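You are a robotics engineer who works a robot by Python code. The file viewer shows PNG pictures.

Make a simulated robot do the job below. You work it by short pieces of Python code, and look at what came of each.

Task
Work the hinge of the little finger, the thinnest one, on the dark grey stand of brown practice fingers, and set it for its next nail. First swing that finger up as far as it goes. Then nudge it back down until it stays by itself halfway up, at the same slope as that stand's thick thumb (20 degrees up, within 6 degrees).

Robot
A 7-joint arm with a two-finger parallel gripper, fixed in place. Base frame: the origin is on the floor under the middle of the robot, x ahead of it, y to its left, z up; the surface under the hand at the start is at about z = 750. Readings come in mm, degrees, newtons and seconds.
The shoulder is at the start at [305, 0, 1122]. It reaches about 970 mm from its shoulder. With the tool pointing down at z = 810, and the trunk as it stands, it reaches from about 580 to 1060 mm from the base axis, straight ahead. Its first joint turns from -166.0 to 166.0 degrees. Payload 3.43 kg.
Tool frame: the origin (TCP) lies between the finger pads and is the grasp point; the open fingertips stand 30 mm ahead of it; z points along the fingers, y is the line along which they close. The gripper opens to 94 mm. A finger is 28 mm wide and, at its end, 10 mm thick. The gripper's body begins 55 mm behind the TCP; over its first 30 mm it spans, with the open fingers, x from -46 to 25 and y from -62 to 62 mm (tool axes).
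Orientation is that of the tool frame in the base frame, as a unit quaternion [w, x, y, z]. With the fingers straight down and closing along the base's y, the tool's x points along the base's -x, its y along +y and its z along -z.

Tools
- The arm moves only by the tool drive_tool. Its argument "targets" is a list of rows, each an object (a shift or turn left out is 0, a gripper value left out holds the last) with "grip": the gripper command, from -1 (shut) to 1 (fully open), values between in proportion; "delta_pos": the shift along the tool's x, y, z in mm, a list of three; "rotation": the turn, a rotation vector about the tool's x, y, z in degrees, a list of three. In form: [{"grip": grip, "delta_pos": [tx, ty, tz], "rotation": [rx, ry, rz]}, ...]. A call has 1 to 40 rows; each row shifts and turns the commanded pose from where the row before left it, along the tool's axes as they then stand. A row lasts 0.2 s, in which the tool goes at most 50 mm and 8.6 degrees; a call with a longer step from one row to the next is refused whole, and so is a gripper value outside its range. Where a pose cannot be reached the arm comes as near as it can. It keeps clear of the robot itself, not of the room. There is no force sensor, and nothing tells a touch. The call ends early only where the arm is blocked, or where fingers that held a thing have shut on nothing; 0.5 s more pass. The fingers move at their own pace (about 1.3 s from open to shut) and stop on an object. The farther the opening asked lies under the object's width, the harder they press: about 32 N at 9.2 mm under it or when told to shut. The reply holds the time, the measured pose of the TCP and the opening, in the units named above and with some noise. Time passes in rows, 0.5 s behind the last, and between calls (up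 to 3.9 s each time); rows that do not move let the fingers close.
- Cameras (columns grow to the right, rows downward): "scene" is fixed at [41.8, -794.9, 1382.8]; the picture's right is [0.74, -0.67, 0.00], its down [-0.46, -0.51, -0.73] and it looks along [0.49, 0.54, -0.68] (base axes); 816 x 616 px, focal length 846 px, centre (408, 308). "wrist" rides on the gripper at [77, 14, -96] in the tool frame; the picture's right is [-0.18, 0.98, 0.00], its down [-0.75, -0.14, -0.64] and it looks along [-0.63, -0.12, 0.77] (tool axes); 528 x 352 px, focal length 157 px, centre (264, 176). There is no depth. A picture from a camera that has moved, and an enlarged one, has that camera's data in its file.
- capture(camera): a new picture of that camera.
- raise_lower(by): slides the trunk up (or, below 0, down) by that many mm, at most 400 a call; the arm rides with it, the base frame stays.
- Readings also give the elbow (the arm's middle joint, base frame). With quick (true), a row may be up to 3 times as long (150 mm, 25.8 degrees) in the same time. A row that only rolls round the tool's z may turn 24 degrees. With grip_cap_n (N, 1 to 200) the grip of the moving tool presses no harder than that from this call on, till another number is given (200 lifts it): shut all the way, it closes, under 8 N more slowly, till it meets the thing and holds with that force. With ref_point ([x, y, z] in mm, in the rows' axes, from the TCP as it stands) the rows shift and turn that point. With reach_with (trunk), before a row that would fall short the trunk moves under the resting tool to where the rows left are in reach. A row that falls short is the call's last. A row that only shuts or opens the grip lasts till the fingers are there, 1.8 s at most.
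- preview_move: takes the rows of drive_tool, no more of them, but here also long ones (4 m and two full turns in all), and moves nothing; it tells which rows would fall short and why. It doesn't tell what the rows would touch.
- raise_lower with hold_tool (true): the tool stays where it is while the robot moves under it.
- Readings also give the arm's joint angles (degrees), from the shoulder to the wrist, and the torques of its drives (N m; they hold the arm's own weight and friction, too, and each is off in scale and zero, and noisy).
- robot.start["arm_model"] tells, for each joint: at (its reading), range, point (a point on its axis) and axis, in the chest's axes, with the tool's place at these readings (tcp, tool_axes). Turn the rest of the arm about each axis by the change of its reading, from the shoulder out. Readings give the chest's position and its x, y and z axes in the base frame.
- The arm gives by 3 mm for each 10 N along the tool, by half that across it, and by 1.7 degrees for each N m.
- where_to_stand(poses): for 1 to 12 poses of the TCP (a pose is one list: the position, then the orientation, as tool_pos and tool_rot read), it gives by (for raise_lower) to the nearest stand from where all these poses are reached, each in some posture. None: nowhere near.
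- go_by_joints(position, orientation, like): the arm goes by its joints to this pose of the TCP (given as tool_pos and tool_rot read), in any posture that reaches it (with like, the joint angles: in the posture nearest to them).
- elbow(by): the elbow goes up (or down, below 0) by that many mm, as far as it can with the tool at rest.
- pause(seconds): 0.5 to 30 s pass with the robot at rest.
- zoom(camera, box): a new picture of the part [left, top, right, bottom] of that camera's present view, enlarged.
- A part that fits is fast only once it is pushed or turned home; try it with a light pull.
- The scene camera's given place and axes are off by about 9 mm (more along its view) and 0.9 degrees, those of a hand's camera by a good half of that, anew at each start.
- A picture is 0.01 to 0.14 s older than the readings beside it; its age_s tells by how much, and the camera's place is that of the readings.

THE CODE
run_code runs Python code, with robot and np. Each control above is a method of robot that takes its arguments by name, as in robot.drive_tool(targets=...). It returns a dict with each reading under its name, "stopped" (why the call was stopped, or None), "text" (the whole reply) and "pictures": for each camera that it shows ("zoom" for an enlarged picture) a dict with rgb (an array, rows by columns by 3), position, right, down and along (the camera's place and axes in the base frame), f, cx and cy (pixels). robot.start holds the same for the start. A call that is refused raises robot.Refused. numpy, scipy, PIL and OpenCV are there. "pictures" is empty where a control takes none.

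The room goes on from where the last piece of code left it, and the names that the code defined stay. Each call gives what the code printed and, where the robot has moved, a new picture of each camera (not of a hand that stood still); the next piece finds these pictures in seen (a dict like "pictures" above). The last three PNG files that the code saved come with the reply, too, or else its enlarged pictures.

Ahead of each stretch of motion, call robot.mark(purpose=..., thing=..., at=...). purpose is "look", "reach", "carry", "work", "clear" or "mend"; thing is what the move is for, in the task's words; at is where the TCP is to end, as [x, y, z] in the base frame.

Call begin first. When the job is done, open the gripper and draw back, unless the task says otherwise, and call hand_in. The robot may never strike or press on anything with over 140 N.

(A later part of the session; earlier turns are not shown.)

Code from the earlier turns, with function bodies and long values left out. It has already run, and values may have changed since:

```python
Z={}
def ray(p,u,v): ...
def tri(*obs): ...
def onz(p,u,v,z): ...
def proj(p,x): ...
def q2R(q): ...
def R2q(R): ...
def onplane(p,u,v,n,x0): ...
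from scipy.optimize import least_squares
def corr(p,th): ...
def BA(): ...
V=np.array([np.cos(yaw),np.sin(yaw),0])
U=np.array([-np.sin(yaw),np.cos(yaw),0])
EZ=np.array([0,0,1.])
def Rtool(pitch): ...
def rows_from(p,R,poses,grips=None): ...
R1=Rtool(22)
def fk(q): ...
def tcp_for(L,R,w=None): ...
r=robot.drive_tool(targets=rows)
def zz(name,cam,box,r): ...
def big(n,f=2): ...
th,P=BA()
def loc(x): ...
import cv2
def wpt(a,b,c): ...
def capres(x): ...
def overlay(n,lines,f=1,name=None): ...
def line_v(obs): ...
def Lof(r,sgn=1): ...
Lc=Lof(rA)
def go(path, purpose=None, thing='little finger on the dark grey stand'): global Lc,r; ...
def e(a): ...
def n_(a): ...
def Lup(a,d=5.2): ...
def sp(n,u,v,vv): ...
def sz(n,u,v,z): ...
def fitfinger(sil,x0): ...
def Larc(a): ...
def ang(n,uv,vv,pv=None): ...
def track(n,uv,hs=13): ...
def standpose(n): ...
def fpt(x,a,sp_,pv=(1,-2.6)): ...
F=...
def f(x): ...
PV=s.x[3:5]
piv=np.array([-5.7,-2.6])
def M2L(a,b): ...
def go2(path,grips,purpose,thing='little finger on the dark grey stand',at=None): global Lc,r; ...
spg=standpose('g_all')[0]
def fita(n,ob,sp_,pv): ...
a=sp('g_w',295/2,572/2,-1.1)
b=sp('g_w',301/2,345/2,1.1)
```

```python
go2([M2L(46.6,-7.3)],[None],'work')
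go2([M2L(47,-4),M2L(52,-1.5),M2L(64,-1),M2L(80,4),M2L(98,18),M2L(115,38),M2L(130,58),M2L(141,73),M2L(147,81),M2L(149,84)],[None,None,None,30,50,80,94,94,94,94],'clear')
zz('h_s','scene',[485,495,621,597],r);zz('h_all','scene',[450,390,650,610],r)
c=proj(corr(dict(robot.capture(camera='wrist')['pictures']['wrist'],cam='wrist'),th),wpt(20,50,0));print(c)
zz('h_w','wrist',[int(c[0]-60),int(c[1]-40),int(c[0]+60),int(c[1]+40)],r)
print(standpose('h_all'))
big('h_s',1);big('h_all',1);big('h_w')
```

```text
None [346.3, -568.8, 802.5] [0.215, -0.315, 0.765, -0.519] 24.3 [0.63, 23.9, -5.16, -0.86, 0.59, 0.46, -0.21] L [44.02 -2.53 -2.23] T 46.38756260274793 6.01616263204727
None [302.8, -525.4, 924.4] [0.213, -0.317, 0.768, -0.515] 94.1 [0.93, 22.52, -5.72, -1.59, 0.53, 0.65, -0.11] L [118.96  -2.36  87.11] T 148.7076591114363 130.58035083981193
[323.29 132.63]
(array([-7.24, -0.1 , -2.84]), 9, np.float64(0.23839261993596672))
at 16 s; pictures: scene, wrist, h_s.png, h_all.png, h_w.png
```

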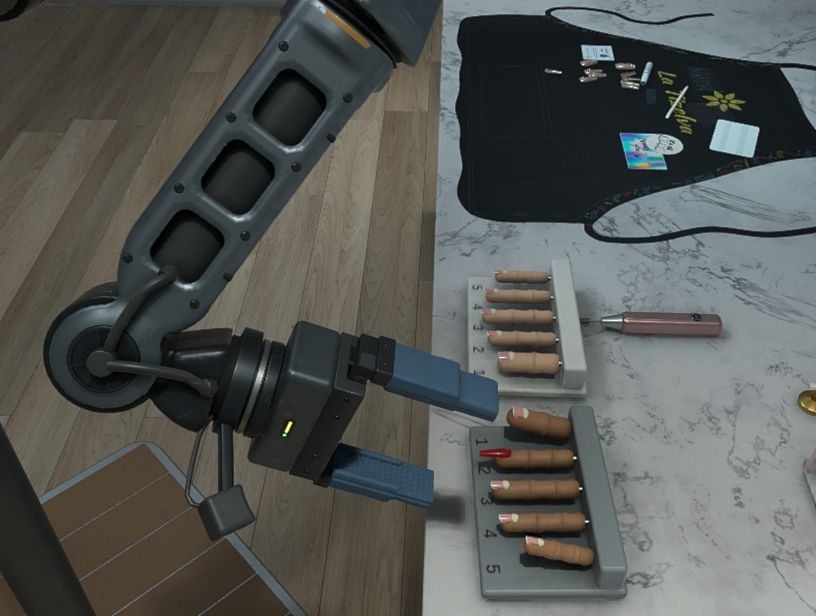

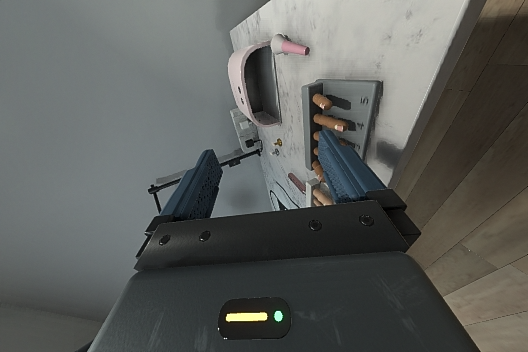

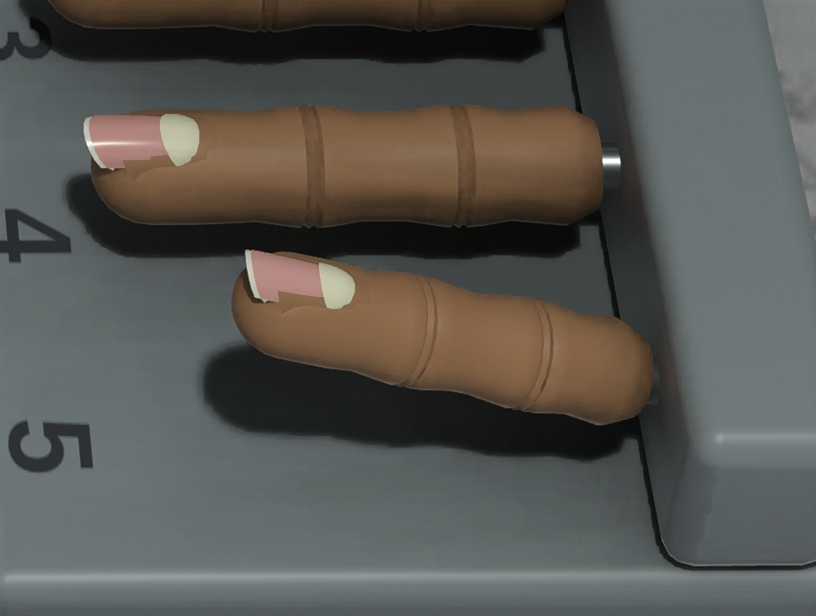

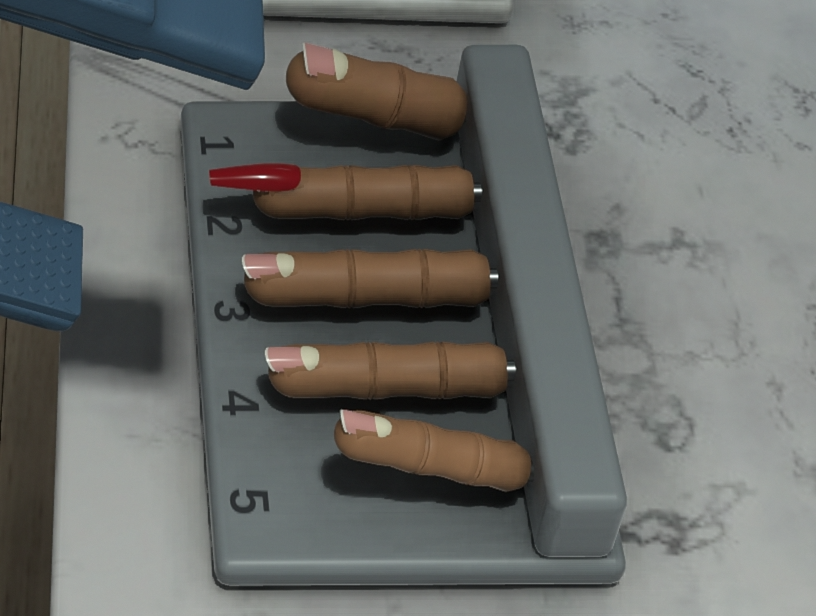

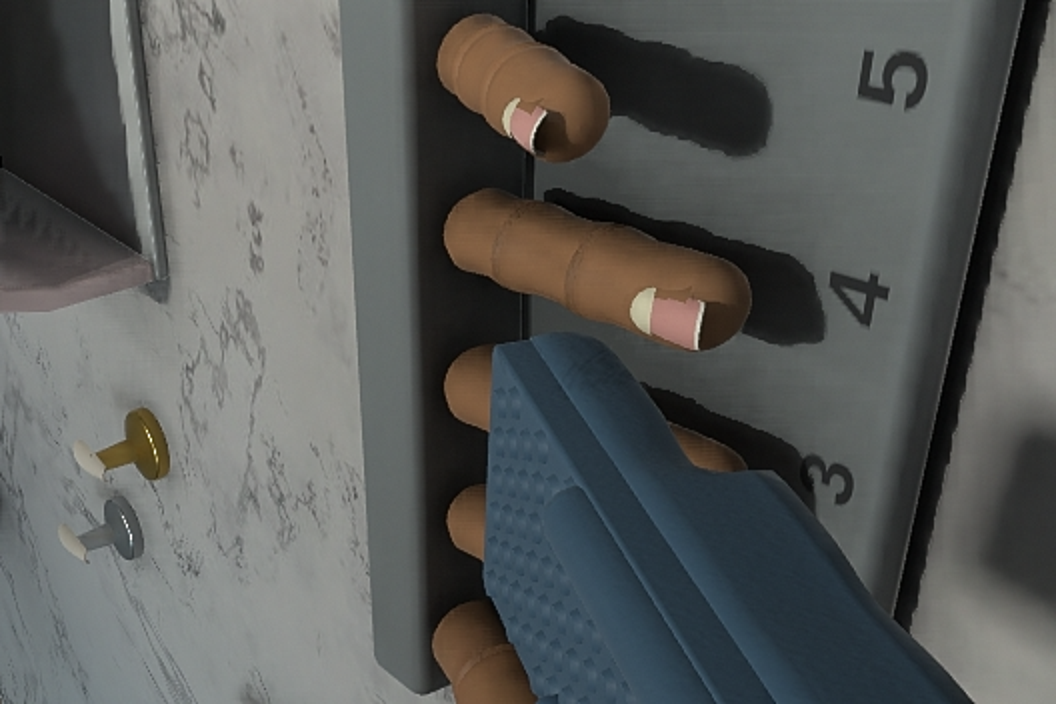

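```python
sph=standpose('h_all')[0]
print(fita('h_s',{'nc':(255,298),'lc':(335,309),'fc':(246,250),'r2':(416,330),'r1':(530,354)},sph,PV))
x,res=tri((corr(Z['h_s'],th),255,298),(corr(Z['h_w'],th),547/2,111/2));x=loc(x);print(x,res,np.degrees(np.arctan2(x[2]+2.6,x[0]+6.3))-np.degrees(np.arctan2(2.9+2.6,58.3)))
robot.pause(seconds=2)
zz('i_s','scene',[485,495,621,597],r)
a=cv2.cvtColor(Z['h_s']['rgb'],cv2.COLOR_RGB2GRAY)[245:320,240:370].astype(np.float32);b=cv2.cvtColor(Z['i_s']['rgb'],cv2.COLOR_RGB2GRAY)[235:330,230:380].astype(np.float32)
m=cv2.matchTemplate(b,a,cv2.TM_CCOEFF_NORMED);print(np.array(np.unravel_index(m.argmax(),m.shape))-10,m.max())
```

```text
(array([19.67]), array([ 8., -1.,  2., -0., -7.,  2., -2.,  1.,  0.,  1.]))
[46.76 -5.69 21.84] [0.9310004092852897, 0.931000409285218] 19.3422413329564
[0 0] 0.99976116
at 18 s; pictures: scene, wrist, 062_zoom.png
```

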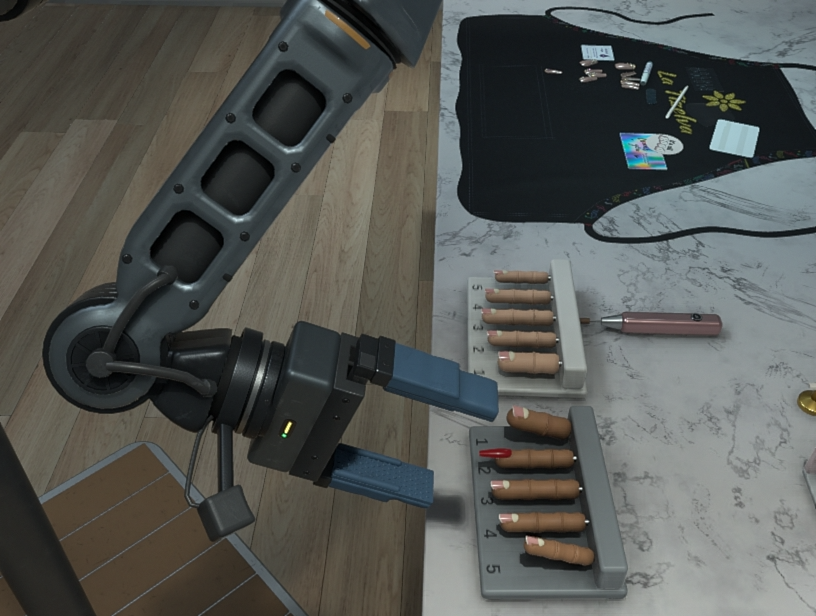

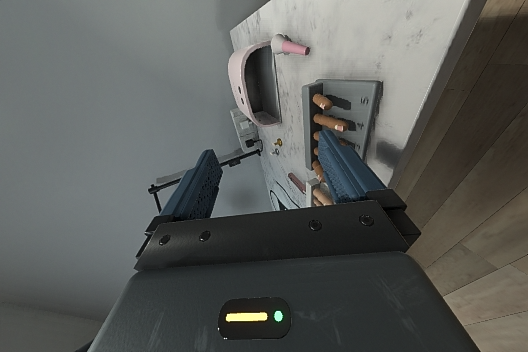

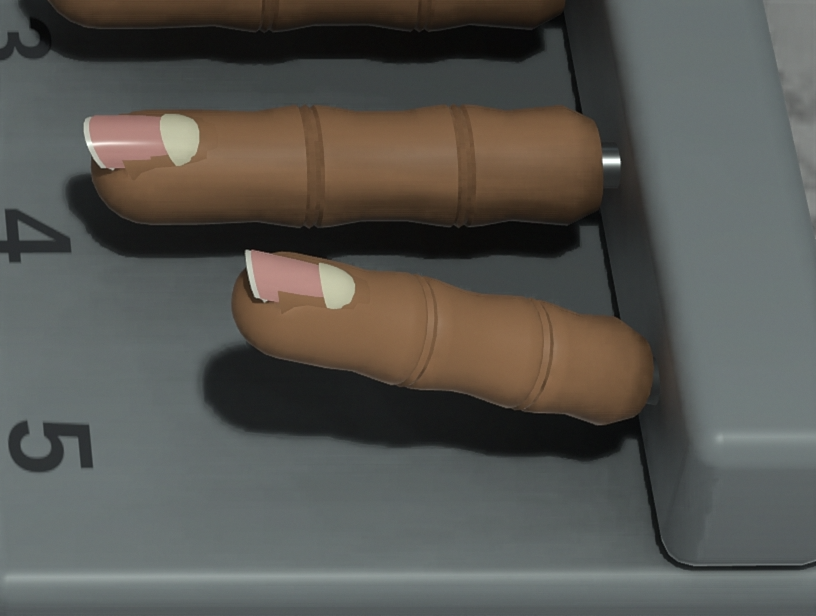

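Request:
hand_in()

```text
Handed in.
```

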